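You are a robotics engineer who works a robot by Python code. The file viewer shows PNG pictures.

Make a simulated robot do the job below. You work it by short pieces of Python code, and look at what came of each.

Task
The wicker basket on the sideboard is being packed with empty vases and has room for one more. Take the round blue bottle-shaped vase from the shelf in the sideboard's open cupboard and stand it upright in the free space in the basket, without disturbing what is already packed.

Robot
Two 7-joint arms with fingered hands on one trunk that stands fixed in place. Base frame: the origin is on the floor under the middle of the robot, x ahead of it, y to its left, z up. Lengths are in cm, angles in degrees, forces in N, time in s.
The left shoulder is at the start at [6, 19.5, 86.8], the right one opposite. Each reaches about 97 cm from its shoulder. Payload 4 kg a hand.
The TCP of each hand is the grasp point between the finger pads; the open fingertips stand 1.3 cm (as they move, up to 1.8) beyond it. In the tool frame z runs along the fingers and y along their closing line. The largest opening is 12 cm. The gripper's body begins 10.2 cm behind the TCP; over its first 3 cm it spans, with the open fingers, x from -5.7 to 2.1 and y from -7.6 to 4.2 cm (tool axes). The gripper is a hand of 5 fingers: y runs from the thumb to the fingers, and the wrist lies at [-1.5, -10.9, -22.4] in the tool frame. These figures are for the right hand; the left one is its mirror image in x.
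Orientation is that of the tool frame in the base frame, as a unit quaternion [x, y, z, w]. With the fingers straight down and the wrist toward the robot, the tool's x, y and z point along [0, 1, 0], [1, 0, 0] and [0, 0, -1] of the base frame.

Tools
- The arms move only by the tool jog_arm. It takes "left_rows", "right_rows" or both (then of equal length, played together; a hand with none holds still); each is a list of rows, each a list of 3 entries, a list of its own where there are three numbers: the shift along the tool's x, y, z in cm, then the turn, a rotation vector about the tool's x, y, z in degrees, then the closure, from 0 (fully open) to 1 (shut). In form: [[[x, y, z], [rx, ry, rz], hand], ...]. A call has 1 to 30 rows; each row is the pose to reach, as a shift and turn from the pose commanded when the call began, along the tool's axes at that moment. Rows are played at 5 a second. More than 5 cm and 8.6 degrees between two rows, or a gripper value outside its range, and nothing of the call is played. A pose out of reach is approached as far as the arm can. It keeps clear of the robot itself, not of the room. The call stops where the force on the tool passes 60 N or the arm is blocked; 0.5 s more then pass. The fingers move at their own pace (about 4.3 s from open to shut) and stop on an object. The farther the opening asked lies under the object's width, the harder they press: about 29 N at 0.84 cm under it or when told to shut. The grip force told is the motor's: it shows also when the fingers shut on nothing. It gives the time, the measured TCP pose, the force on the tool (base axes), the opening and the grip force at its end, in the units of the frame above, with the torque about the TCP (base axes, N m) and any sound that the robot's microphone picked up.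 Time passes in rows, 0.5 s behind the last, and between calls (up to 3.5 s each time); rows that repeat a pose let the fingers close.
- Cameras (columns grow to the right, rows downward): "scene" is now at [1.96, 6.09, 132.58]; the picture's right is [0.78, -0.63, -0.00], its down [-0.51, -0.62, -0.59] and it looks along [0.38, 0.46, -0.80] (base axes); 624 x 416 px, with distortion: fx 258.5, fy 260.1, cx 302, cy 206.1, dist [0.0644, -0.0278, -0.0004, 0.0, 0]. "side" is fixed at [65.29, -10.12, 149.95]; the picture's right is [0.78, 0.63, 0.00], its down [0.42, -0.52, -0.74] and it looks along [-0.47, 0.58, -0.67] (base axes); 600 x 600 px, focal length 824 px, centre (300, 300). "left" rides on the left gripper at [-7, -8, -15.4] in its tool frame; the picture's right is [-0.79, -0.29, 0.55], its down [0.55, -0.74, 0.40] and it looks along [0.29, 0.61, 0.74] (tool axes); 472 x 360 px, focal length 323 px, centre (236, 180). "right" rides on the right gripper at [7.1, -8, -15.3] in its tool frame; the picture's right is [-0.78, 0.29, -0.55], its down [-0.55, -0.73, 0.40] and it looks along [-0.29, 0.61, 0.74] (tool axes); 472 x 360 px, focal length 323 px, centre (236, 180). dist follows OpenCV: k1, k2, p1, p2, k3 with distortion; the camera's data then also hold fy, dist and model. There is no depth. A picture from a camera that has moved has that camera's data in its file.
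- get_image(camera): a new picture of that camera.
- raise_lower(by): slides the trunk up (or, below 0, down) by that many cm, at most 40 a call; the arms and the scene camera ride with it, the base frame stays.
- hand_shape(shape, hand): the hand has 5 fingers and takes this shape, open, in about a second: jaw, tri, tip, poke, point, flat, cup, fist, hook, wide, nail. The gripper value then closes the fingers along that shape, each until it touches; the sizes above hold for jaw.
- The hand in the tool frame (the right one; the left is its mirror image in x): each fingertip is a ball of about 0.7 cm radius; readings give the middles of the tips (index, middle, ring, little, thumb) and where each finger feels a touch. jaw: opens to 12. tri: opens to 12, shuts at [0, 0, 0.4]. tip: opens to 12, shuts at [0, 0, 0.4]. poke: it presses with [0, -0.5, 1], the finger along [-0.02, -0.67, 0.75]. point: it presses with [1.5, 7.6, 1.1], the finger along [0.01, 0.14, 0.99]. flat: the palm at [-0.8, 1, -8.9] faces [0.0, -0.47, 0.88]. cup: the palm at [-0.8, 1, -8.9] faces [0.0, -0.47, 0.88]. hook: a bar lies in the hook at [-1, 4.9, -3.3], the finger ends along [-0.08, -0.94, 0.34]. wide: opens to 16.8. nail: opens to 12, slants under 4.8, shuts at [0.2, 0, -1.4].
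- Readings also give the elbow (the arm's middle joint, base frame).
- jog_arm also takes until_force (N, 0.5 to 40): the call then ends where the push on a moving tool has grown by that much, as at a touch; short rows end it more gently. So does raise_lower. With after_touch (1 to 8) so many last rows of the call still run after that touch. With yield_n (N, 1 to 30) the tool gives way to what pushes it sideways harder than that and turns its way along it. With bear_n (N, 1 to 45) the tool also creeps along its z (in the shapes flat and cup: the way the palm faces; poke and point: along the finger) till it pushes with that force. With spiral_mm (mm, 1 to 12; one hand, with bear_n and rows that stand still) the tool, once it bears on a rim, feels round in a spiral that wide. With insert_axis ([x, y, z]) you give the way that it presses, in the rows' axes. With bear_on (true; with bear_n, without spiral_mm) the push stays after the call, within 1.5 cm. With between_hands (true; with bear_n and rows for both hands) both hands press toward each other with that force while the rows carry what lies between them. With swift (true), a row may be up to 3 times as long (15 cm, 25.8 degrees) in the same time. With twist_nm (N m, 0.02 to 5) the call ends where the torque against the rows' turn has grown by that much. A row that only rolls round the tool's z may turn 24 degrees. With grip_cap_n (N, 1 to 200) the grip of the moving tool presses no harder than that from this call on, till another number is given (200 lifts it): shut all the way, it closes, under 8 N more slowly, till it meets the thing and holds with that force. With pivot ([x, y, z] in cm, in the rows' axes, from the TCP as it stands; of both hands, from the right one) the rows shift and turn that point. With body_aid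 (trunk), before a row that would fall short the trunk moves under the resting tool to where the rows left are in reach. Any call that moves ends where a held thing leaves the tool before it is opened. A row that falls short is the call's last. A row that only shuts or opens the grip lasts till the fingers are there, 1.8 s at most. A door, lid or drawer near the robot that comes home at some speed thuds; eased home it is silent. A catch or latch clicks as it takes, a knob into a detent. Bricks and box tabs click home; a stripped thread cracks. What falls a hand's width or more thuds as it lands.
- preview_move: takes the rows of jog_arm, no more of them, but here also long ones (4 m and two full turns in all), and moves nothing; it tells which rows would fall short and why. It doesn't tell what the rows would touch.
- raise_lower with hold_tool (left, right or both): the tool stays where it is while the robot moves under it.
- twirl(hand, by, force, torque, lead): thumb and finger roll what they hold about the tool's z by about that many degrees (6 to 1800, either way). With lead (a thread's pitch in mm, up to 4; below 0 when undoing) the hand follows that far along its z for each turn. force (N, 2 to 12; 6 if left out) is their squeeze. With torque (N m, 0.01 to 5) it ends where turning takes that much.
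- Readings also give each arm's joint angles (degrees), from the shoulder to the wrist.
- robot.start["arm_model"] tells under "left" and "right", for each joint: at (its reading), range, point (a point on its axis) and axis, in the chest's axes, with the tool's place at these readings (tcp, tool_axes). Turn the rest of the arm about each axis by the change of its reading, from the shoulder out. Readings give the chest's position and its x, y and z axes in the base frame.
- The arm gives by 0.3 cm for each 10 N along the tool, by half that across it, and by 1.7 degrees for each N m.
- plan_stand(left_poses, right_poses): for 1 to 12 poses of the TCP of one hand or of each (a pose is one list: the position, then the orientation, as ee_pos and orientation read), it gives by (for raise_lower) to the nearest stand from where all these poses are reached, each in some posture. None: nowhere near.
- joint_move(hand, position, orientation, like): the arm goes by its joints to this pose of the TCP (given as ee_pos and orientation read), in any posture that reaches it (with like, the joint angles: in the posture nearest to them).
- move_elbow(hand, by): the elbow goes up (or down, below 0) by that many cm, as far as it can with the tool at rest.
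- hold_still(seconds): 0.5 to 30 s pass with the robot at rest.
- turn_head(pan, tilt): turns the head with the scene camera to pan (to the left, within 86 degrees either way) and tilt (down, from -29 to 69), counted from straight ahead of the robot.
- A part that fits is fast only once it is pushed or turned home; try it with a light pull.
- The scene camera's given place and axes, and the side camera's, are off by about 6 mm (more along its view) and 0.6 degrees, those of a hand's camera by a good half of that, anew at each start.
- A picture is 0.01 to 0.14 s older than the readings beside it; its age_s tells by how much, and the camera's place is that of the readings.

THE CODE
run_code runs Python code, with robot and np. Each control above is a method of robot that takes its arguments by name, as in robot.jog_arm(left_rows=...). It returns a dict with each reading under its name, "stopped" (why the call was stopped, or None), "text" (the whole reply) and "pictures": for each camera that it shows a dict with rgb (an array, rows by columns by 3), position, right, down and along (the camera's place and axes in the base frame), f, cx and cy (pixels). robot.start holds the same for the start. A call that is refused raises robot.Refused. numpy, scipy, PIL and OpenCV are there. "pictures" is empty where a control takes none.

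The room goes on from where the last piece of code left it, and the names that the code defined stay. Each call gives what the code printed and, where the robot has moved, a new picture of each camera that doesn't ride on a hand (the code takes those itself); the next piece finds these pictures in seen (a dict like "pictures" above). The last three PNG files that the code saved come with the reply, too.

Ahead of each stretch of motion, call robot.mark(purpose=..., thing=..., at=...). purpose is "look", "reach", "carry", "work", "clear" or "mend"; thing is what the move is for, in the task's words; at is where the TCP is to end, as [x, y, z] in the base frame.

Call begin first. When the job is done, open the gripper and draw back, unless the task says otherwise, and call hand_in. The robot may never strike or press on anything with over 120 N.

Request:
begin()

```text
The code runs in /workdir/runs/start0.
time: 0.0
left_ee_pos: [36.2, 42.45, 101.17]
left_orientation: [0.707, 0.708, 0.0, 0.001]
left_force: [0.3, 0.4, 0.1]
left_torque: [-0.03, 0.02, 0.07]
left_finger_gap: 11.96
left_grasp_force: 0.0
left_shape: jaw
left_fingertips: [[-0.62, 6.78, 0.51], [1.16, 6.69, 0.53], [2.78, 6.8, 0.04], [4.32, 6.93, -1.77], [0.04, -6.76, 0.24]]
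left_joint angles: [17.3, -27.7, 3.5, 109.0, -6.5, 58.0, -19.0]
left_elbow: [-6.65, 27.18, 119.26]
right_ee_pos: [48.62, 3.87, 103.05]
right_orientation: [0.707, 0.707, -0.001, -0.002]
right_force: [0.1, 0.0, -0.3]
right_torque: [0.02, 0.0, -0.02]
right_finger_gap: 11.96
right_grasp_force: 0.1
right_shape: jaw
right_fingertips: [[0.55, 6.64, 0.58], [-1.06, 6.66, 0.57], [-2.81, 6.78, 0.0], [-4.33, 6.92, -1.82], [-0.01, -6.7, 0.2]]
right_joint angles: [-36.5, 12.1, 4.8, 85.0, 138.8, -68.8, -135.2]
right_elbow: [14.65, -24.26, 121.0]
trunk travel left (down, up): [-29.0, 30.0]
chest position: [-0.0, 0.08, 86.7]
chest axes: [[1.0, 0.0004, -0.0007], [-0.0004, 1.0, -0.0007], [0.0007, 0.0007, 1.0]]
head pan, tilt: [50.9, 53.4]
at 0 s; pictures: scene, side
```

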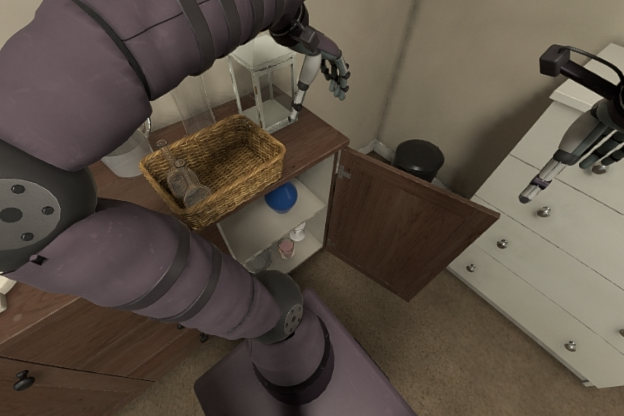

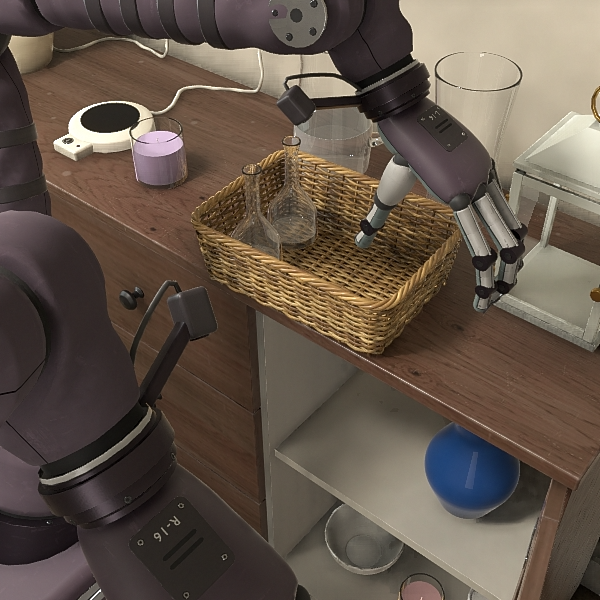

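```python
from PIL import Image
import pprint
s=robot.start
print({k:v for k,v in s.items() if k not in('pictures','text','arm_model')})
pprint.pprint(s['arm_model'])
P={}
for c in ['scene','side','left','right']:
    r=robot.get_image(camera=c)
    p=r['pictures'][c]; P[c]=p
    print(c,{k:v for k,v in p.items() if k!='rgb'})
def save(p,name,scale=2,box=None):
    im=Image.fromarray(p['rgb'] if isinstance(p,dict) else p)
    if box: im=im.crop(box)
    im=im.resize((int(im.width*scale),int(im.height*scale)),Image.LANCZOS); im.save(name)
save(P['scene'],'scene.png',2.5); save(P['left'],'left.png'); save(P['right'],'right.png')
```

```text
{'stopped': None, 'time': 0.0, 'left_ee_pos': [36.2, 42.45, 101.17], 'left_orientation': [0.707, 0.708, 0.0, 0.001], 'left_force': [0.3, 0.4, 0.1], 'left_torque': [-0.03, 0.02, 0.07], 'left_finger_gap': 11.96, 'left_grasp_force': 0.0, 'left_shape': 'jaw', 'left_fingertips': [[-0.62, 6.78, 0.51], [1.16, 6.69, 0.53], [2.78, 6.8, 0.04], [4.32, 6.93, -1.77], [0.04, -6.76, 0.24]], 'left_joint angles': [17.3, -27.7, 3.5, 109.0, -6.5, 58.0, -19.0], 'left_elbow': [-6.65, 27.18, 119.26], 'right_ee_pos': [48.62, 3.87, 103.05], 'right_orientation': [0.707, 0.707, -0.001, -0.002], 'right_force': [0.1, 0.0, -0.3], 'right_torque': [0.02, 0.0, -0.02], 'right_finger_gap': 11.96, 'right_grasp_force': 0.1, 'right_shape': 'jaw', 'right_fingertips': [[0.55, 6.64, 0.58], [-1.06, 6.66, 0.57], [-2.81, 6.78, 0.0], [-4.33, 6.92, -1.82], [-0.01, -6.7, 0.2]], 'right_joint angles': [-36.5, 12.1, 4.8, 85.0, 138.8, -68.8, -135.2], 'right_elbow': [14.65, -24.26, 121.0], 'trunk travel left (down, up)': [-29.0, 30.0], 'chest position': [-0.0, 0.08, 86.7], 'chest axes': [[1.0, 0.0004, -0.0007], [-0.0004, 1.0, -0.0007], [0.0007, 0.0007, 1.0]], 'head pan, tilt': [50.9, 53.4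]}
{'left': {'at': [17.34, -27.73, 3.45, 109.01, -6.51, 58.01, -19.03],
          'axis': [[-0.0007, 0.3422, 0.9396],
                   [-0.2977, 0.8969, -0.3269],
                   [0.4447, -0.1727, -0.8789],
                   [-0.2463, 0.9198, -0.3053],
                   [-0.9591, -0.2768, -0.0603],
                   [-0.2606, 0.9454, -0.1957],
                   [-0.6024, -0.0008, 0.7982]],
          'point': [[5.95, 13.71, -15.57],
                    [5.94, 19.4, 0.05],
                    [1.24, 21.22, 9.34],
                    [-6.49, 26.81, 32.39],
                    [3.84, 30.99, 36.65],
                    [25.22, 43.78, 36.83],
                    [29.44, 43.79, 31.25]],
          'range': [[-129.0, 129.0],
                    [-84.0, 118.0],
                    [-147.0, 147.0],
                    [2.0, 147.0],
                    [-164.0, 164.0],
                    [-115.0, 115.0],
                    [-172.0, 172.0]],
          'slides': [False, False, False, False, False, False, False],
          'tcp': [36.1, 42.3, 14.47],
          'tool_axes': [[-0.0004, 1.0, 0.0007],
                        [1.0, 0.0004, 0.0007],
                        [0.0007, 0.0007, -1.0]]},
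 'right': {'at': [-36.53, 12.11, 4.79, 85.03, 138.75, -68.78, -135.15],
           'axis': [[0.0007, 0.3436, -0.9391],
                    [-0.5955, 0.7546, 0.2757],
                    [0.1679, -0.2186, 0.9613],
                    [-0.659, 0.7003, 0.2744],
                    [0.745, 0.658, 0.1096],
                    [0.5639, -0.7089, 0.4235],
                    [0.6019, 0.0017, -0.7986]],
           'point': [[5.95, -13.82, -15.59],
                     [5.94, -19.53, 0.02],
                     [7.71, -21.84, 10.18],
                     [14.62, -24.67, 33.98],
                     [23.44, -18.26, 38.82],
                     [37.7, 2.16, 38.71],
                     [41.91, 2.17, 33.12]],
           'range': [[-129.0, 129.0],
                     [-84.0, 118.0],
                     [-147.0, 147.0],
                     [2.0, 147.0],
                     [-164.0, 164.0],
                     [-115.0, 115.0],
                     [-172.0, 172.0]],
           'slides': [False, False, False, False, False, False, False],
           'tcp': [48.56, 3.7, 16.35],
           'tool_axes': [[-0.0011, 1.0, 0.0013],
                         [1.0, 0.0011, 0.0001],
                         [0.0001, 0.0013, -1.0]]}}
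scene {'position': array([  1.96,   6.09, 132.58]), 'right': array([ 7.761e-01, -6.306e-01, -1.000e-04]), 'down': array([-0.5069, -0.6238, -0.5949]), 'along': array([ 0.3751,  0.4618, -0.8038]), 'f': 258.5, 'cx': 302.0, 'cy': 206.1, 'fy': 260.1, 'dist': array([ 0.0644, -0.0278, -0.0004,  0.    ,  0.    ]), 'model': 'radial', 'age_s': 0.099}
side {'position': array([ 65.29, -10.12, 149.95]), 'right': array([0.7755, 0.6314, 0.    ]), 'down': array([ 0.4222, -0.5185, -0.7436]), 'along': array([-0.4695,  0.5766, -0.6686]), 'f': 824.2, 'cx': 300.0, 'cy': 300.0, 'age_s': 0.089}
left {'position': array([ 28.28,  35.48, 116.41]), 'right': array([-0.2896, -0.7856, -0.5468]), 'down': array([-0.7357,  0.5481, -0.3978]), 'along': array([ 0.6121,  0.287 , -0.7368]), 'f': 323.3, 'cx': 236.0, 'cy': 180.0, 'age_s': 0.069}
right {'position': array([ 40.73,  10.87, 118.43]), 'right': array([ 0.2937, -0.7838,  0.5471]), 'down': array([-0.7347, -0.5512, -0.3953]), 'along': array([ 0.6114, -0.2858, -0.7378]), 'f': 323.3, 'cx': 236.0, 'cy': 180.0, 'age_s': 0.066}
at 0 s; pictures: scene.png, left.png, right.png
```

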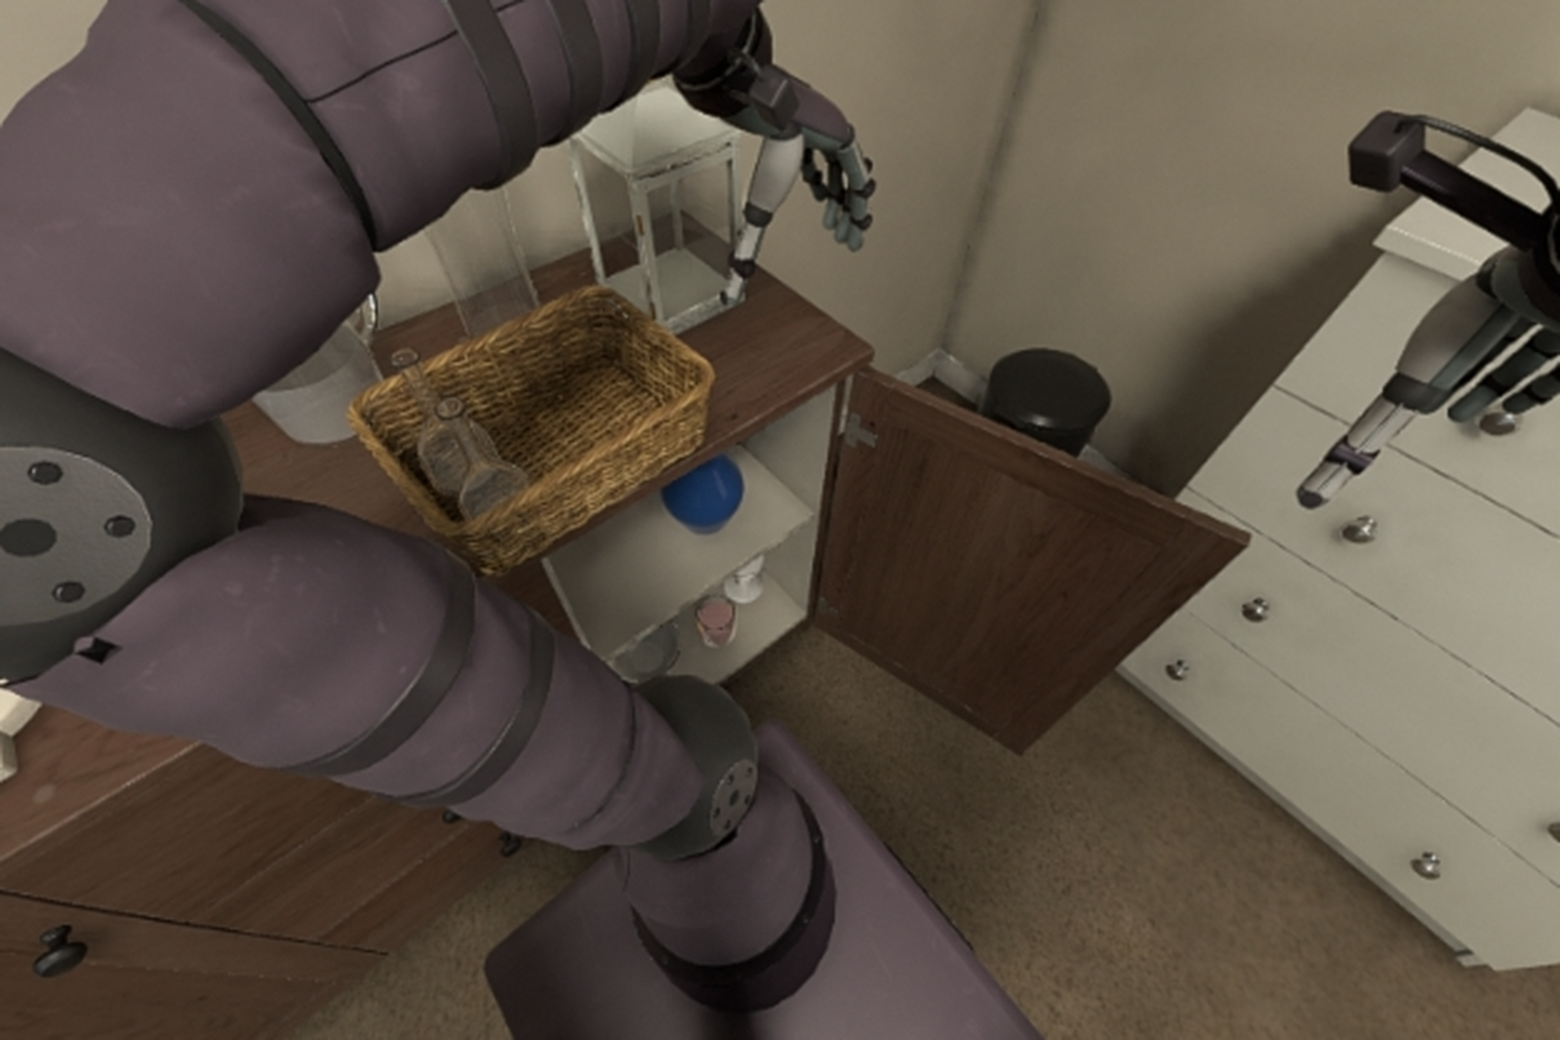

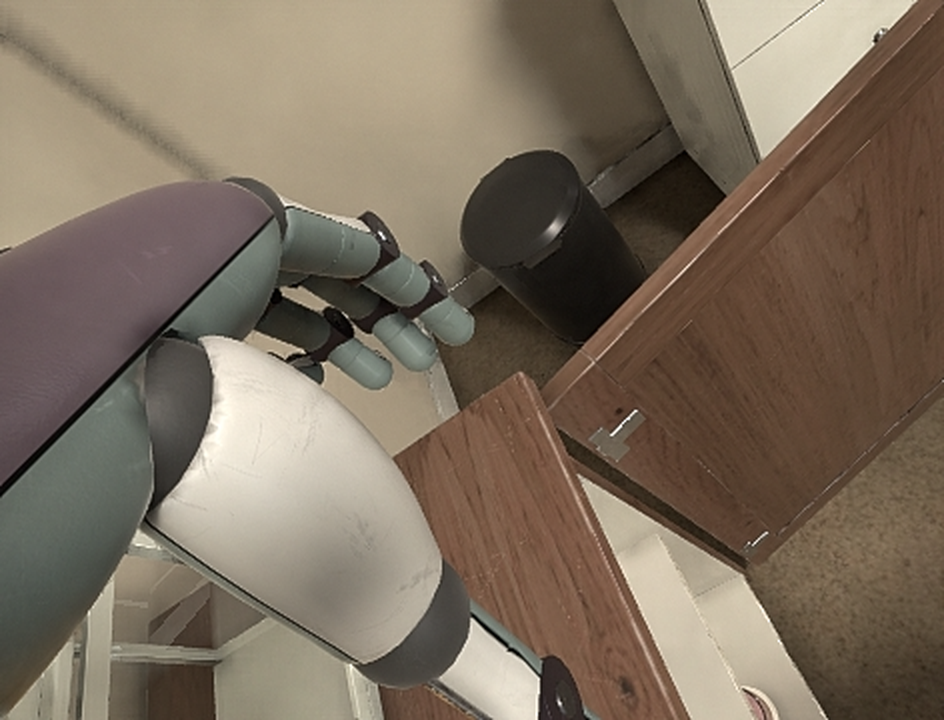

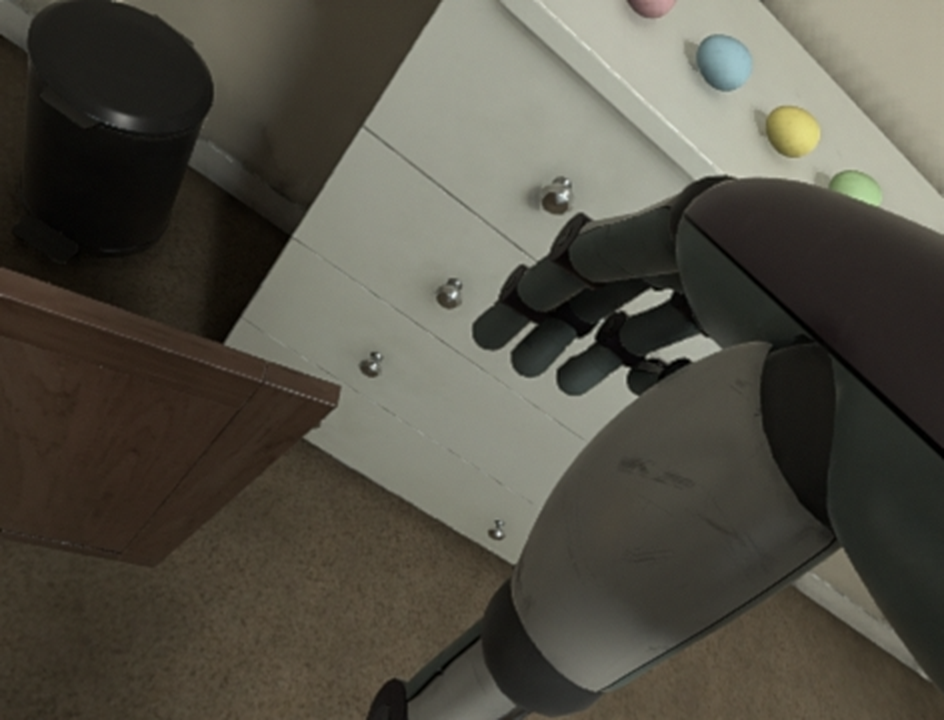

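```python
save(P['side'],'side1.png',4,(240,300,600,600)); save(P['side'],'side2.png',4,(170,100,520,400)); save(P['scene'],'scene1.png',6,(120,90,380,300))
```

```text
at 0 s; pictures: side1.png, side2.png, scene1.png
```

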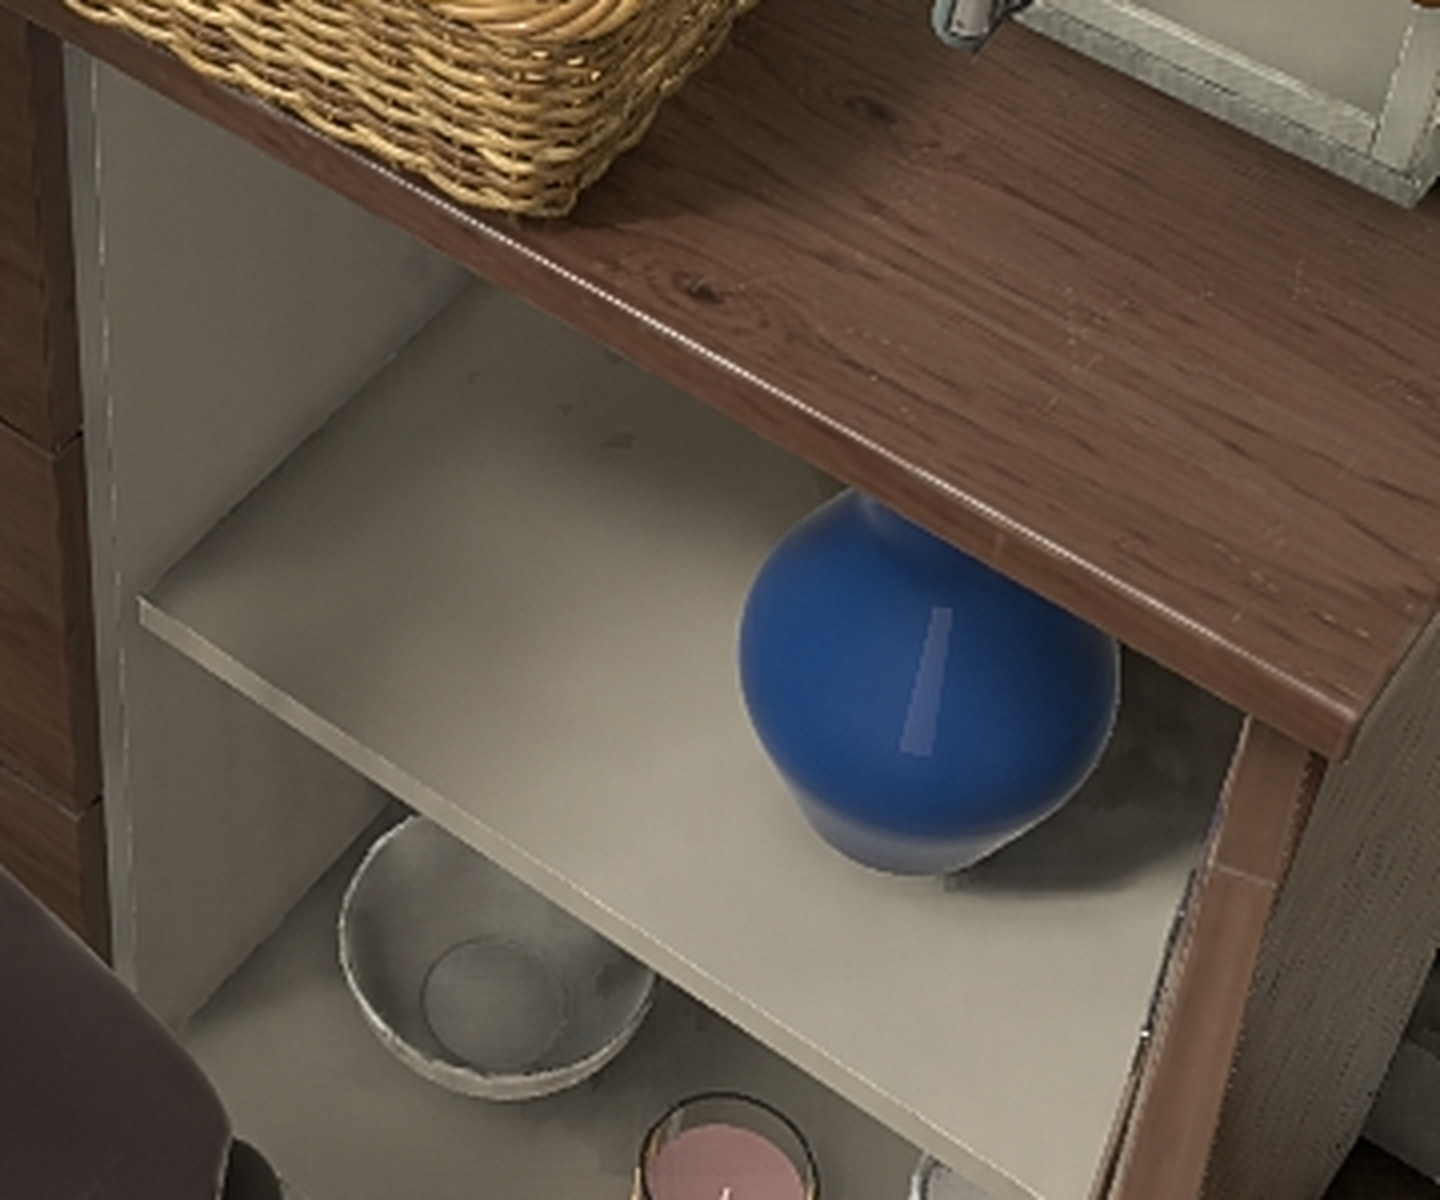

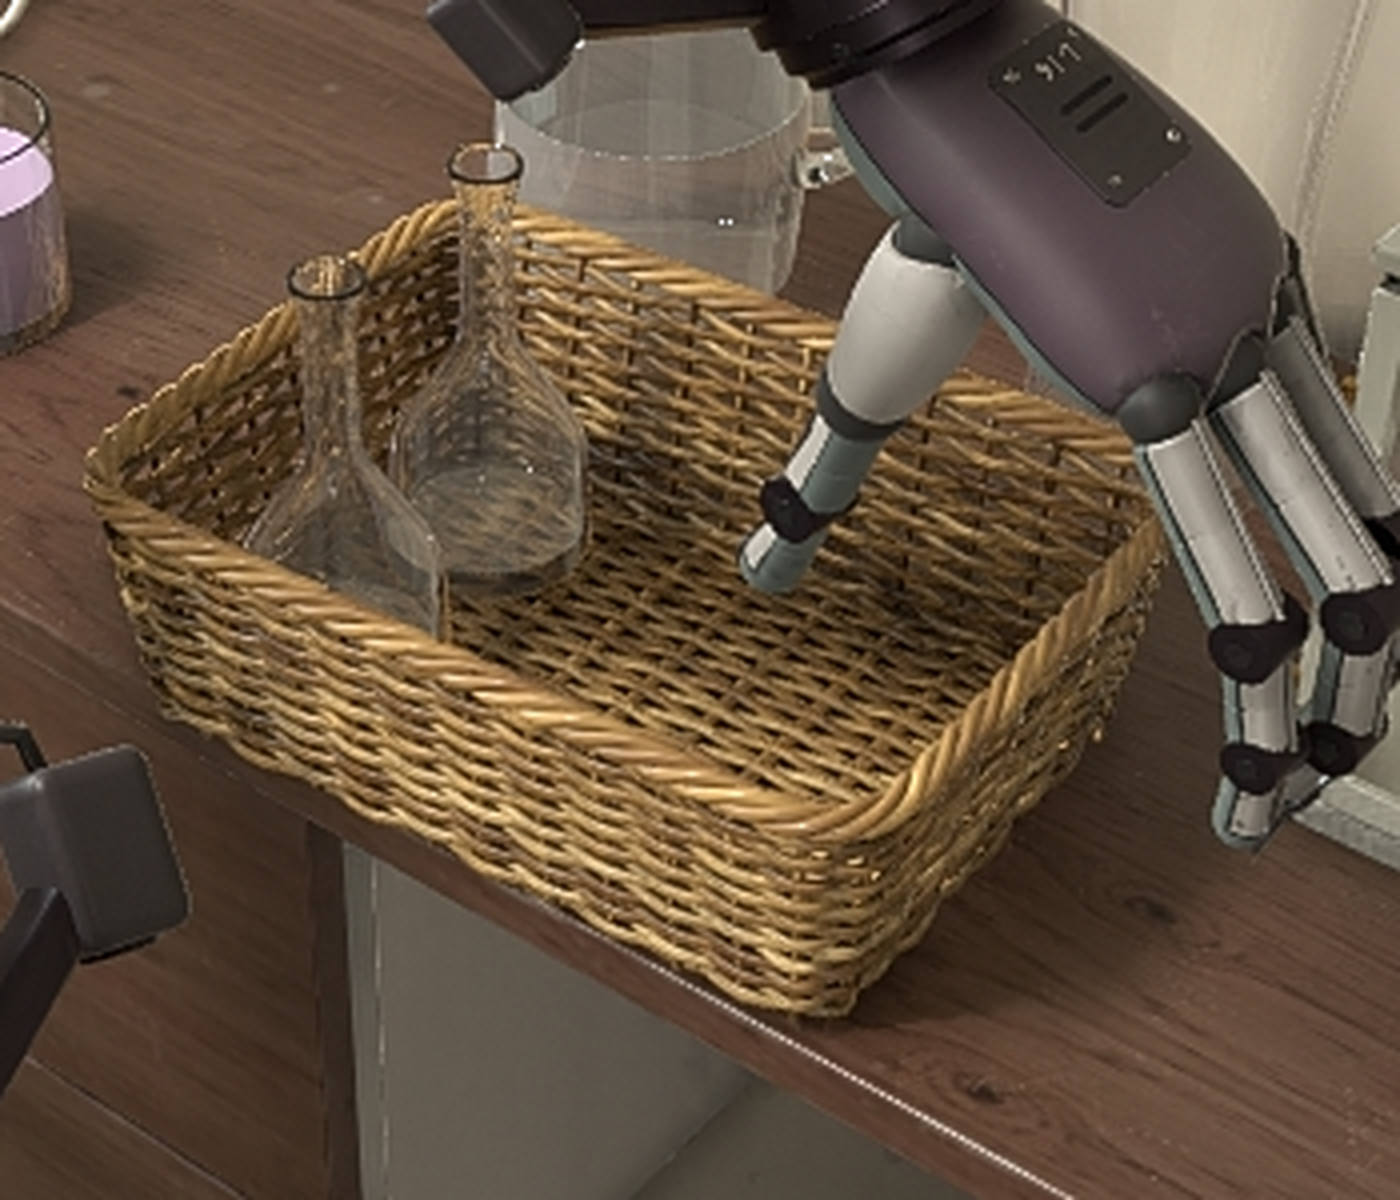

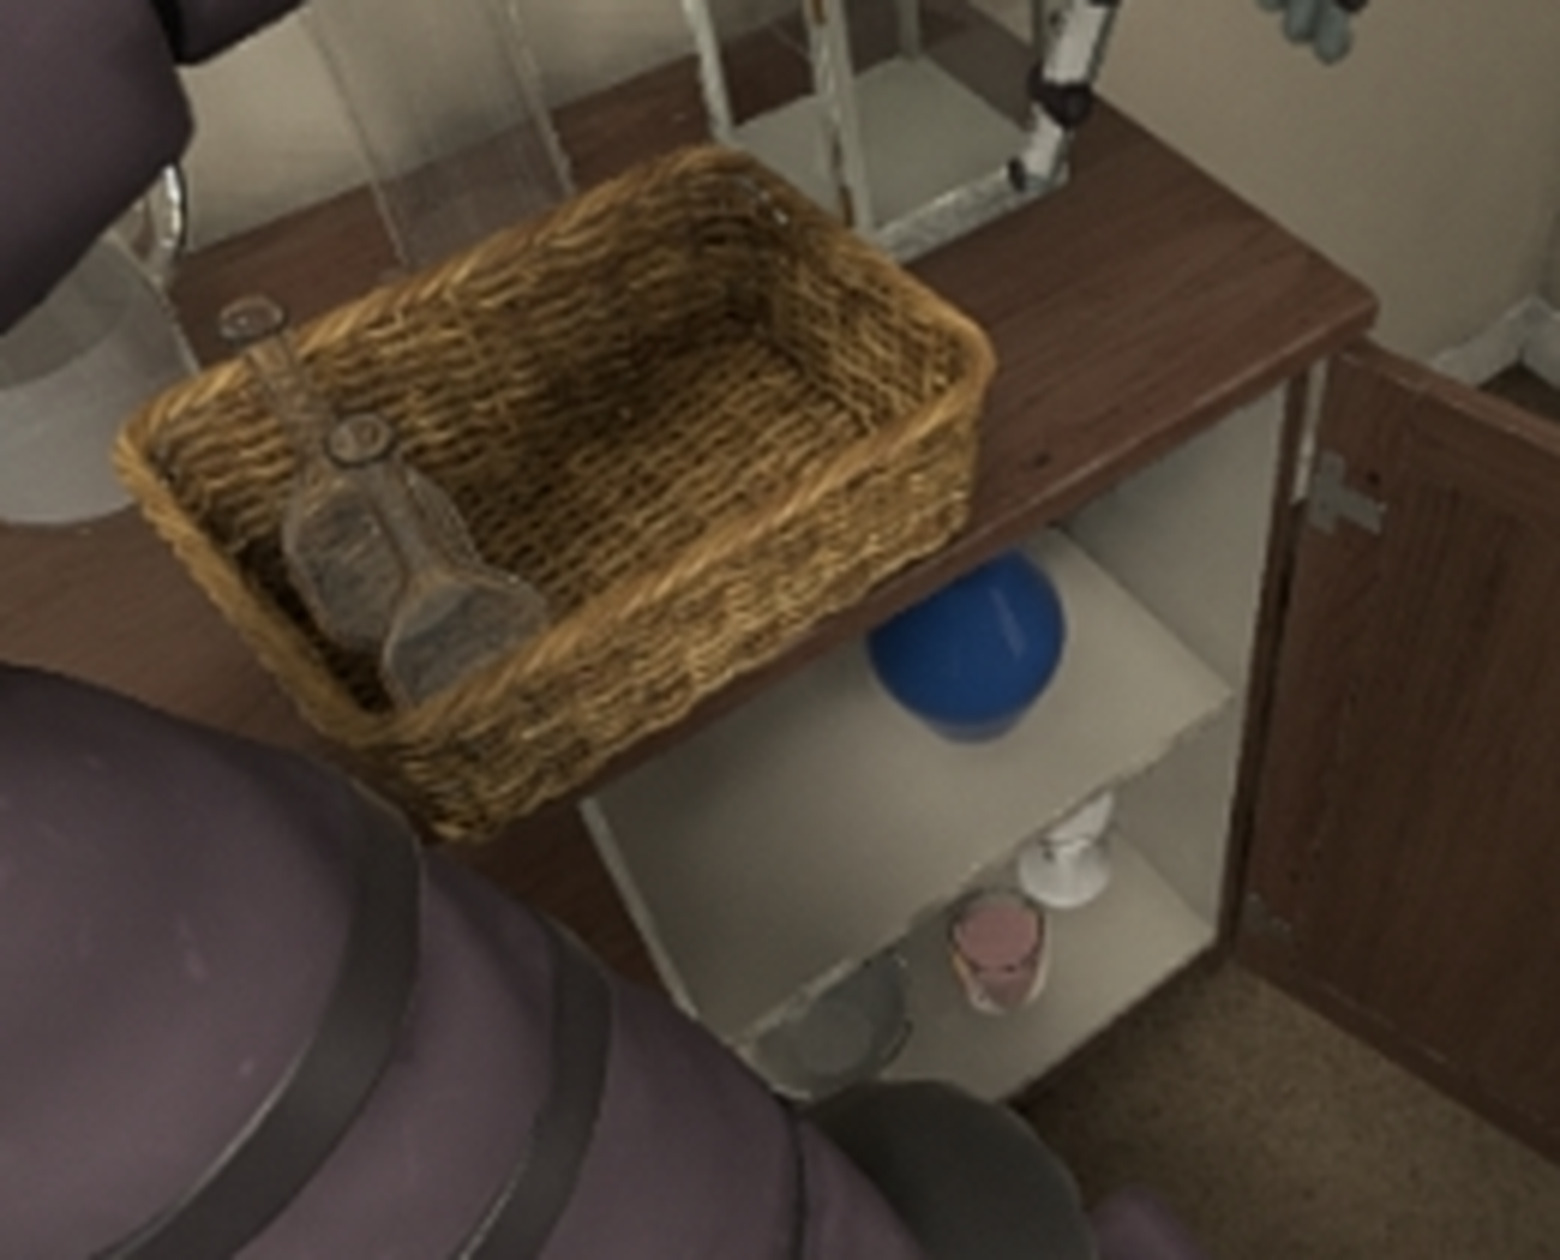

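```python
import cv2
from scipy.spatial.transform import Rotation as Rot
np.set_printoptions(precision=2,suppress=True,linewidth=150)
def ray(p,u,v):
    if 'dist' in p:
        K=np.array([[p['f'],0,p['cx']],[0,p['fy'],p['cy']],[0,0,1.]])
        x,y=cv2.undistortPoints(np.array([[[u,v]]],float),K,np.array(p['dist'],float))[0,0]
    else: x,y=(u-p['cx'])/p['f'],(v-p['cy'])/p['f']
    d=p['along']+x*p['right']+y*p['down']; return np.array(p['position'],float),d/np.linalg.norm(d)
def proj(p,X):
    X=np.atleast_2d(X)-p['position']; c=np.stack([X@p['right'],X@p['down'],X@p['along']],1)
    if 'dist' in p:
        K=np.array([[p['f'],0,p['cx']],[0,p['fy'],p['cy']],[0,0,1.]])
        return cv2.projectPoints(c,np.zeros(3),np.zeros(3),K,np.array(p['dist'],float))[0][:,0]
    return c[:,:2]/c[:,2:]*p['f']+[p['cx'],p['cy']]
def tri(*rs):
    A=np.zeros((3,3));b=np.zeros(3)
    for o,d in rs:
        M=np.eye(3)-np.outer(d,d);A+=M;b+=M@o
    X=np.linalg.solve(A,b)
    return X,[round(float(np.linalg.norm(np.cross(X-o,d))),2) for o,d in rs]
def onp(r,val,ax=2):
    o,d=r; return o+d*(val-o[ax])/d[ax]
s1=lambda u,v:ray(P['side'],u/4+240,v/4+300)
s2=lambda u,v:ray(P['side'],u/4+170,v/4+100)
s0=lambda u,v:ray(P['side'],u,v)
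c1=lambda u,v:ray(P['scene'],u/6+120,v/6+90)
c0=lambda u,v:ray(P['scene'],u/2.5,v/2.5)
l0=lambda u,v:ray(P['left'],u/2,v/2)
r0=lambda u,v:ray(P['right'],u/2,v/2)
print('top corner',tri(s1(1355,718),c1(1375,300),l0(522,373)))
print('shelf FL',tri(s1(143,600),c1(738,1045)))
print('shelf FR',tri(c1(1228,692),l0(658,534)))
print('g1',tri(s2(326,277),c1(360,438)))
print('g2',tri(s2(485,164),c1(252,320)))
print('door',tri(c0(1248,538),r0(338,395)))
print('candle',tri(s1(730,1165),c1(998,930)))
print('basket FR',tri(s2(860,825),c1(985,355)))
print('basket FL',tri(s2(95,480),c1(375,735)))
print('basket BL',tri(s2(470,205),c1(125,445)))
print('basket BR',tri(s2(1180,480),c1(715,155)))
print('vase belly',tri(s1(928,665),c1(965,632)))
print('thumb',tri(s2(768,565),c1(1042,170)))
```

```text
top corner (array([55.29, 47.28, 79.07]), [0.36, 0.56, 0.6])
shelf FL (array([10.26, 50.93, 43.39]), [0.35, 0.35])
shelf FR (array([51.74, 50.97, 43.79]), [0.64, 0.64])
g1 (array([ 7.13, 51.95, 94.87]), [0.08, 0.08])
g2 (array([ 6.66, 60.07, 94.81]), [0.09, 0.09])
door (array([64.59,  3.95, 77.46]), [0.28, 0.28])
candle (array([35.45, 60.33, 14.47]), [0.38, 0.38])
basket FR (array([30.15, 47.9 , 88.62]), [0.01, 0.01])
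basket FL (array([ 2.41, 45.95, 88.41]), [0.16, 0.16])
basket BL (array([ 0.76, 66.19, 87.82]), [0.31, 0.31])
basket BR (array([28.73, 67.33, 88.42]), [0.17, 0.17])
vase belly (array([37.8 , 64.32, 48.74]), [0.17, 0.17])
thumb (array([ 29.76,  43.07, 100.32]), [0.07, 0.07])
at 0 s; pictures: none, as the robot has not moved
```

```python
for n,r in [('edge a',s1(400,178)),('edge b',s1(900,460)),('edge c',s1(1355,718)),('edge far',s0(50,178)),('edge sc',c1(1375,300)),('edge sc2',c1(1000,528)),('edge sc3',c0(10,855))]: print(n,onp(r,79))
print('under edge',onp(s1(1340,760),47.3,1))
for n,r in [('shelf',s1(143,600)),('shelf',s1(1020,1195)),('shelf',c1(1228,692)),('shelf',c1(738,1045)),('shelf left',s1(470,280)),('shelf right',c1(1060,530))]: print(n,onp(r,43.5))
print('vase base front',onp(s1(890,876),43.5),onp(c1(965,743),43.5))
print('door hinge',tri(s1(1250,722),c1(1340,352)), onp(l0(545,400),77.3), onp(l0(940,35),77.3),onp(r0(338,405),77.3),onp(r0(0,298),77.3))
print('lantern',onp(s1(1410,205),79),onp(c1(1065,185),79),onp(s0(490,303),79))
print('basket foot',tri(s2(845,1010),c1(965,520)), tri(s2(165,715),c1(455,835)))
# average several frames for less grain
def avg(c,n=6):
    ps=[robot.get_image(camera=c)['pictures'][c] for _ in range(n)]
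    p=dict(ps[0]); p['rgb']=np.mean([q['rgb'] for q in ps],0).round().astype(np.uint8); return p
P['side']=avg('side');P['scene']=avg('scene')
from PIL import ImageDraw
def overlay(p,name,curves,scale=3,box=None,col='red'):
    im=Image.fromarray(p['rgb']); box=box or (0,0,im.width,im.height); im=im.crop(box); im=im.resize((int(im.width*scale),int(im.height*scale)),Image.LANCZOS)
    d=ImageDraw.Draw(im)
    for c in curves:
        uv=(proj(p,np.array(c,float))-box[:2])*scale
        if len(uv)==1: d.ellipse([*(uv[0]-3),*(uv[0]+3)],outline=col)
        else: d.line([tuple(a) for a in uv],fill=col,width=1)
    im.save(name)
def circ(x,y,z,r):
    t=np.linspace(0,2*np.pi,60); return np.stack([x+r*np.cos(t),y+r*np.sin(t),0*t+z],1)
cs=[circ(37.7,63,43.5+h,r) for h,r in [(0,3.8),(7,6.8),(13,2.3)]]
overlay(P['side'],'a.png',cs,8,(400,390,550,540)); overlay(P['scene'],'b.png',cs,14,(245,160,320,230))
```

```text
edge a [24.34 47.87 79.  ]
edge b [41.83 47.81 79.  ]
edge c [55.44 47.73 79.  ]
edge far [-32.17  48.55  79.  ]
edge sc [54.74 47.49 79.  ]
edge sc2 [29.77 47.13 79.  ]
edge sc3 [-34.27  47.29  79.  ]
under edge [55.54 47.3  77.72]
shelf [10.28 51.27 43.5 ]
shelf [50.2  50.93 43.5 ]
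shelf [51.34 51.45 43.5 ]
shelf [10.2  50.49 43.5 ]
shelf left [10.08 73.76 43.5 ]
shelf right [51.67 71.22 43.5 ]
vase base front [40.17 59.11 43.5 ] [34.11 59.75 43.5 ]
door hinge (array([52.96, 47.84, 76.37]), [0.1, 0.1]) [53.65 46.51 77.3 ] [60.67 12.12 77.3 ] [64.11  3.3  77.3 ] [58.22 23.56 77.3 ]
lantern [48.61 66.15 79.  ] [48.22 65.44 79.  ] [34.73 66.   79.  ]
basket foot (array([29.07, 49.37, 78.83]), [0.53, 0.53]) (array([ 2.91, 47.85, 78.26]), [0.27, 0.27])
at 0 s; pictures: a.png, b.png
```

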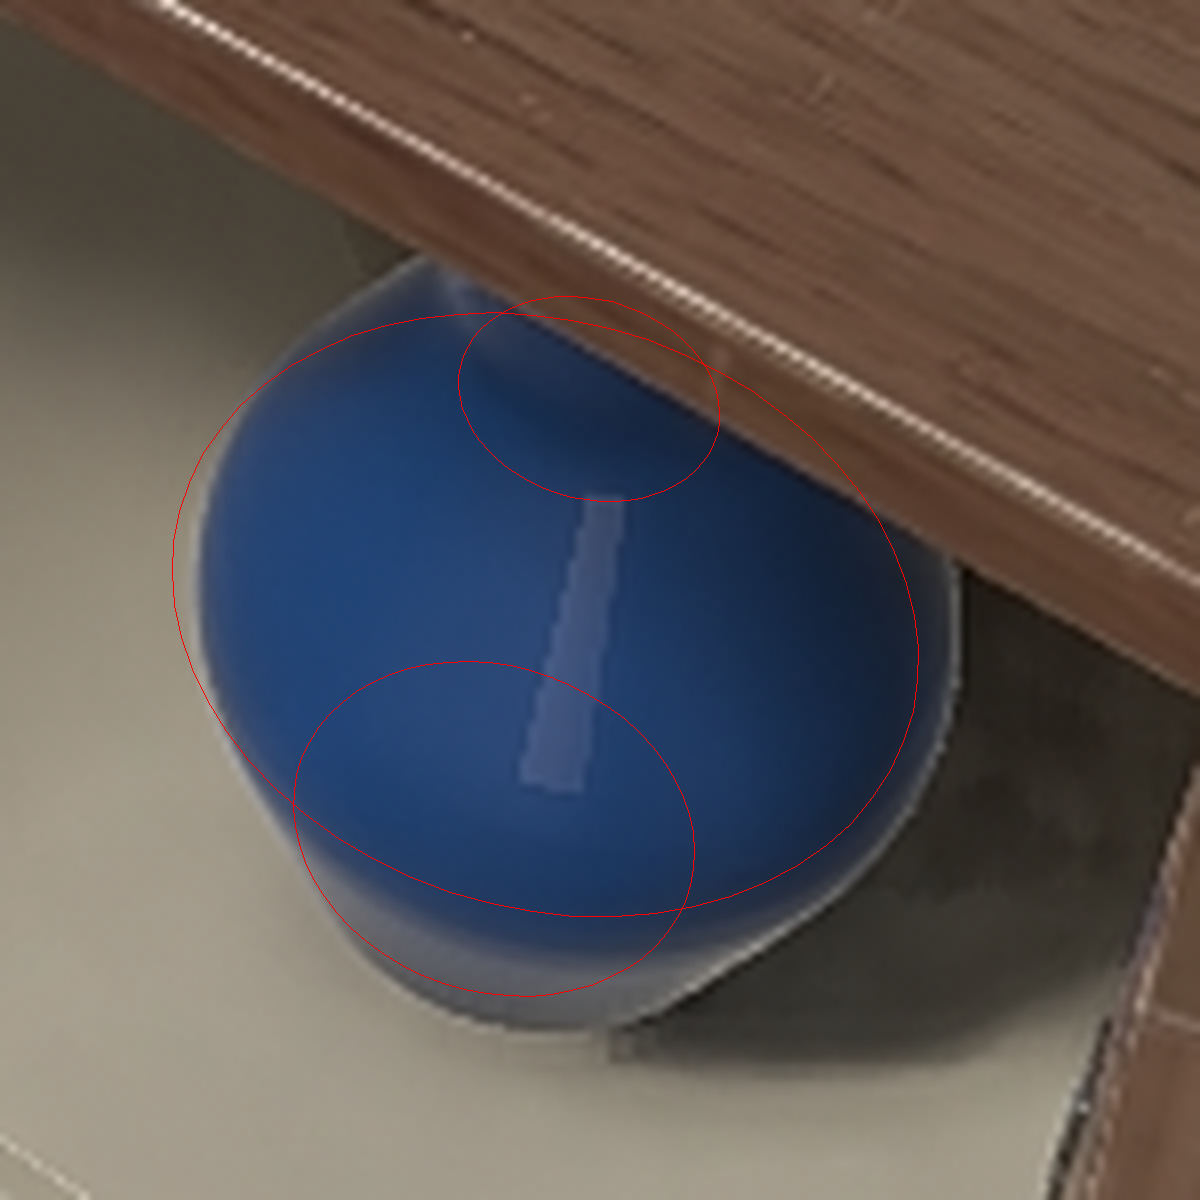

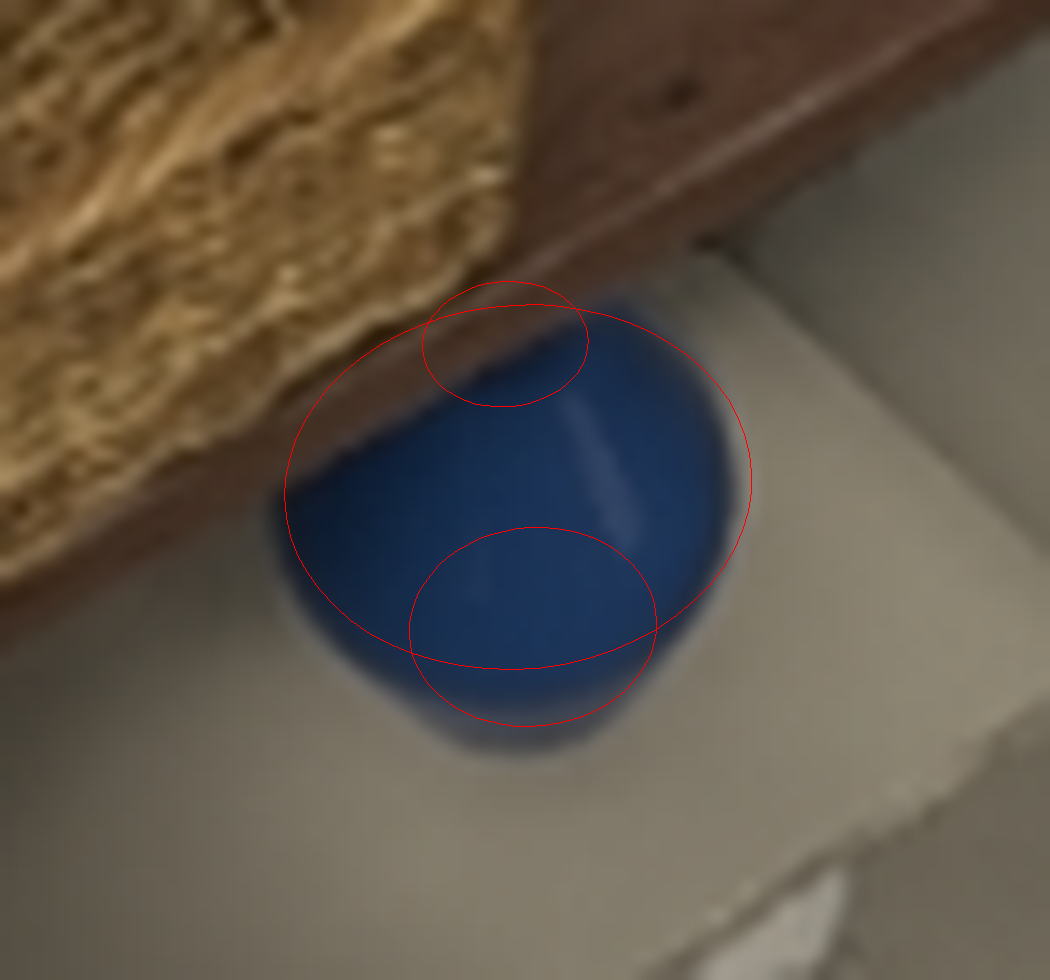

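```python
from scipy.optimize import least_squares
AM=s['arm_model']
def rodr(a,t):
    K=np.array([[0,-a[2],a[1]],[a[2],0,-a[0]],[-a[1],a[0],0]]); return np.eye(3)+np.sin(t)*K+(1-np.cos(t))*K@K
MM={h:dict(at=np.array(m['at']),ax=np.array(m['axis'])/np.linalg.norm(m['axis'],axis=1)[:,None],pt=np.array(m['point']),tcp=np.array(m['tcp']),R=np.array(m['tool_axes']).T,rng=np.array(m['range'])) for h,m in AM.items()}
def fk(h,q,cz=86.7):
    m=MM[h];R=np.eye(3);t=np.array([0,0.08,cz]);pts=[]
    for i in range(7):
        pts.append(R@m['pt'][i]+t)
        Ri=rodr(m['ax'][i],np.radians(q[i]-m['at'][i]))
        t=t+R@(m['pt'][i]-Ri@m['pt'][i]);R=R@Ri
    return R@m['tcp']+t,R@m['R'],np.array(pts)
def ik(h,p,R,q0,cz=86.7,w=1e-3):
    m=MM[h]
    def f(q):
        a,B,_=fk(h,q,cz); return np.r_[a-p,30*Rot.from_matrix(B@R.T).as_rotvec(),w*(q-q0)]
    r=least_squares(f,np.clip(q0,m['rng'][:,0]+3.1,m['rng'][:,1]-3.1),bounds=(m['rng'][:,0]+3,m['rng'][:,1]-3),max_nfev=60)
    return r.x,np.linalg.norm(r.fun[:6])
def ori(az,pitch=0,xup=-1):
    # tool z at azimuth az (deg from +X), pitched down; closing line horizontal
    a,pt=np.radians([az,pitch]); z=np.array([np.cos(a)*np.cos(pt),np.sin(a)*np.cos(pt),-np.sin(pt)])
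    y=np.cross(z,[0,0,xup]);y/=np.linalg.norm(y); return np.stack([np.cross(y,z),y,z],1)
print(fk('left',MM['left']['at'])[2]); print(fk('right',MM['right']['at'])[2])
rg=np.random.default_rng(0)
def sols(h,p,R,cz=86.7,n=25):
    out=[]
    for i in range(n):
        q0=rg.uniform(MM[h]['rng'][:,0],MM[h]['rng'][:,1]) if i else MM[h]['at']
        q,e=ik(h,np.array(p,float),R,q0,cz)
        if e<.1: out.append(q)
    return out
for h,az,xup in [('left',60,-1),('left',105,1),('right',100,1)]:
  for p in [(37.8,63.3,63),(20,57,100)]:
    print(h,az,xup,p)
    for q in sorted(sols(h,p,ori(az,0,xup),n=16),key=lambda q:q[0]):
        pts=fk(h,q)[2];print('  ',q.round(0),'elb',pts[3].round(0),'wr',pts[5].round(0))
```

```text
[[  5.95  13.79  71.13]
 [  5.94  19.48  86.75]
 [  1.24  21.3   96.04]
 [ -6.49  26.89 119.09]
 [  3.84  31.07 123.35]
 [ 25.22  43.86 123.53]
 [ 29.44  43.87 117.95]]
[[  5.95 -13.74  71.11]
 [  5.94 -19.45  86.72]
 [  7.71 -21.76  96.88]
 [ 14.62 -24.59 120.68]
 [ 23.44 -18.18 125.52]
 [ 37.7    2.24 125.41]
 [ 41.91   2.25 119.82]]
left 60 -1 (37.8, 63.3, 63)
   [-25. 115. -76. 128. -85.  17. -62.] elb [36.  4. 76.] wr [36. 38. 62.]
   [-23. 108. -73. 128. -90.  24. -61.] elb [38.  6. 79.] wr [36. 38. 62.]
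   [-19. 102. -75. 107. 118. -31.  81.] elb [40.  9. 82.] wr [36. 38. 61.]
   [-18.  99. -72. 107. 113. -35.  84.] elb [40. 11. 83.] wr [36. 38. 61.]
   [-16.  89. -64. 128. -98.  45. -64.] elb [41. 13. 88.] wr [36. 38. 62.]
   [  16.   58.  -31.  127. -115.   87.  -75.] elb [36. 35. 98.] wr [36. 38. 62.]
   [ 17.  60. -24. 106.  70. -85.  85.] elb [36. 34. 97.] wr [36. 38. 61.]
   [  46.   55.   11.  108.   50. -107.   72.] elb [28. 46. 95.] wr [36. 38. 61.]
   [  47.   55.   12.  109.   50. -108.   72.] elb [28. 46. 95.] wr [36. 38. 61.]
   [  52.   54.    5.  125. -133.  112.  -91.] elb [25. 48. 95.] wr [36. 38. 62.]
   [  52.   54.    5.  125. -133.  112.  -91.] elb [25. 48. 95.] wr [36. 38. 62.]
   [ 107.  112.   82.  125.  -47. -112.  -13.] elb [-0. 45. 63.] wr [36. 38. 61.]
left 60 -1 (20, 57, 100)
left 105 1 (37.8, 63.3, 63)
   [ -87.  -71. -137.  121.  161.  104.   41.] elb [ 7. 55. 83.] wr [33. 39. 65.]
   [ -80.  -81. -109.  128.  -21. -100. -169.] elb [ 3. 54. 79.] wr [33. 39. 65.]
   [-24. 115. -75. 114.  69. -34. -44.] elb [36.  5. 75.] wr [33. 39. 64.]
   [-15.  89. -60. 114.  62. -57. -61.] elb [41. 13. 88.] wr [33. 39. 64.]
   [-10.  79. -53. 115.  58. -65. -67.] elb [41. 18. 92.] wr [33. 39. 65.]
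   [-10.  79. -53. 115.  58. -66. -68.] elb [41. 18. 92.] wr [33. 39. 64.]
   [ 12.  57. -26. 117.  43. -87. -88.] elb [36. 33. 99.] wr [33. 39. 64.]
   [ 14.  56. -24. 117.  42. -88. -89.] elb [ 36.  34. 100.] wr [33. 39. 64.]
   [  42.   48.  -11.  128. -161.  101.   89.] elb [ 27.  45. 100.] wr [33. 39. 65.]
   [ 100.   81.   71.  128.  -21. -100. -169.] elb [ 3. 54. 79.] wr [33. 39. 65.]
   [111. 105.  83. 131. -35. -86. 169.] elb [-2. 47. 66.] wr [33. 39. 65.]
   [111. 105.  83. 131. -35. -86. 169.] elb [-2. 47. 66.] wr [33. 39. 65.]
   [111. 115.  72. 116. 130.  78.   1.] elb [-2. 43. 61.] wr [33. 39. 65.]
   [111. 115.  72. 116. 130.  78.   1.] elb [-2. 43. 61.] wr [33. 39. 65.]
left 105 1 (20, 57, 100)
right 100 1 (37.8, 63.3, 63)
   [-59. 108.  20.  44.  -3. -43.  62.] elb [22. 12. 83.] wr [31. 39. 61.]
   [-58. 108.  23.  44.  -5. -43.  60.] elb [22. 12. 83.] wr [31. 39. 61.]
   [-54. 108.  30.  46. -10. -42.  55.] elb [24. 11. 83.] wr [31. 39. 61.]
   [ -49.  111.   13.   38.  161.   40. -102.] elb [26.  9. 80.] wr [31. 39. 62.]
   [ -46.  113.   22.   37.  155.   39. -106.] elb [27.  8. 79.] wr [31. 39. 62.]
   [ -45.  114.   24.   37.  153.   38. -107.] elb [27.  8. 78.] wr [31. 39. 62.]
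   [-45. 112.  48.  48. -20. -40.  41.] elb [26.  9. 81.] wr [31. 39. 61.]
   [-41. 115.  57.  49. -25. -38.  34.] elb [27.  8. 79.] wr [31. 39. 61.]
right 100 1 (20, 57, 100)
   [-101.   55.  -20.   85.   45.  -29.   65.] elb [  1.   3. 114.] wr [13. 33. 98.]
   [-94.  52. -10.  85.  46. -32.  57.] elb [  4.   2. 115.] wr [13. 33. 99.]
   [-83.  51.   6.  85.  45. -37.  45.] elb [  9.   2. 115.] wr [13. 33. 98.]
   [-71.  52.  23.  85.  43. -42.  35.] elb [ 14.   1. 114.] wr [13. 33. 98.]
   [-69.  53.  25.  85.  42. -43.  34.] elb [ 15.   1. 114.] wr [13. 33. 98.]
   [-59.  56.  40.  86.  39. -48.  24.] elb [ 20.   1. 112.] wr [13. 33. 98.]
   [-57.  57.  43.  86.  38. -49.  23.] elb [ 21.   1. 112.] wr [13. 33. 98.]
   [ -46.   66.   45.   97. -161.   56. -148.] elb [ 27.   1. 107.] wr [13. 33. 99.]
   [-43.  72.  69.  88.  29. -58.   3.] elb [ 29.   1. 104.] wr [13. 33. 98.]
   [ 58. -72. 111.  89. 161.  21. -17.] elb [ -9.   6. 106.] wr [13. 33. 99.]
   [ 118.  -55. -144.   86.   40.  -47.   27.] elb [ 19.   1. 113.] wr [13. 33. 98.]
   [ 126.  -60. -132.   86.   37.  -51.   19.] elb [ 22.   1. 111.] wr [13. 33. 98.]
at 0 s; pictures: none, as the robot has not moved
```

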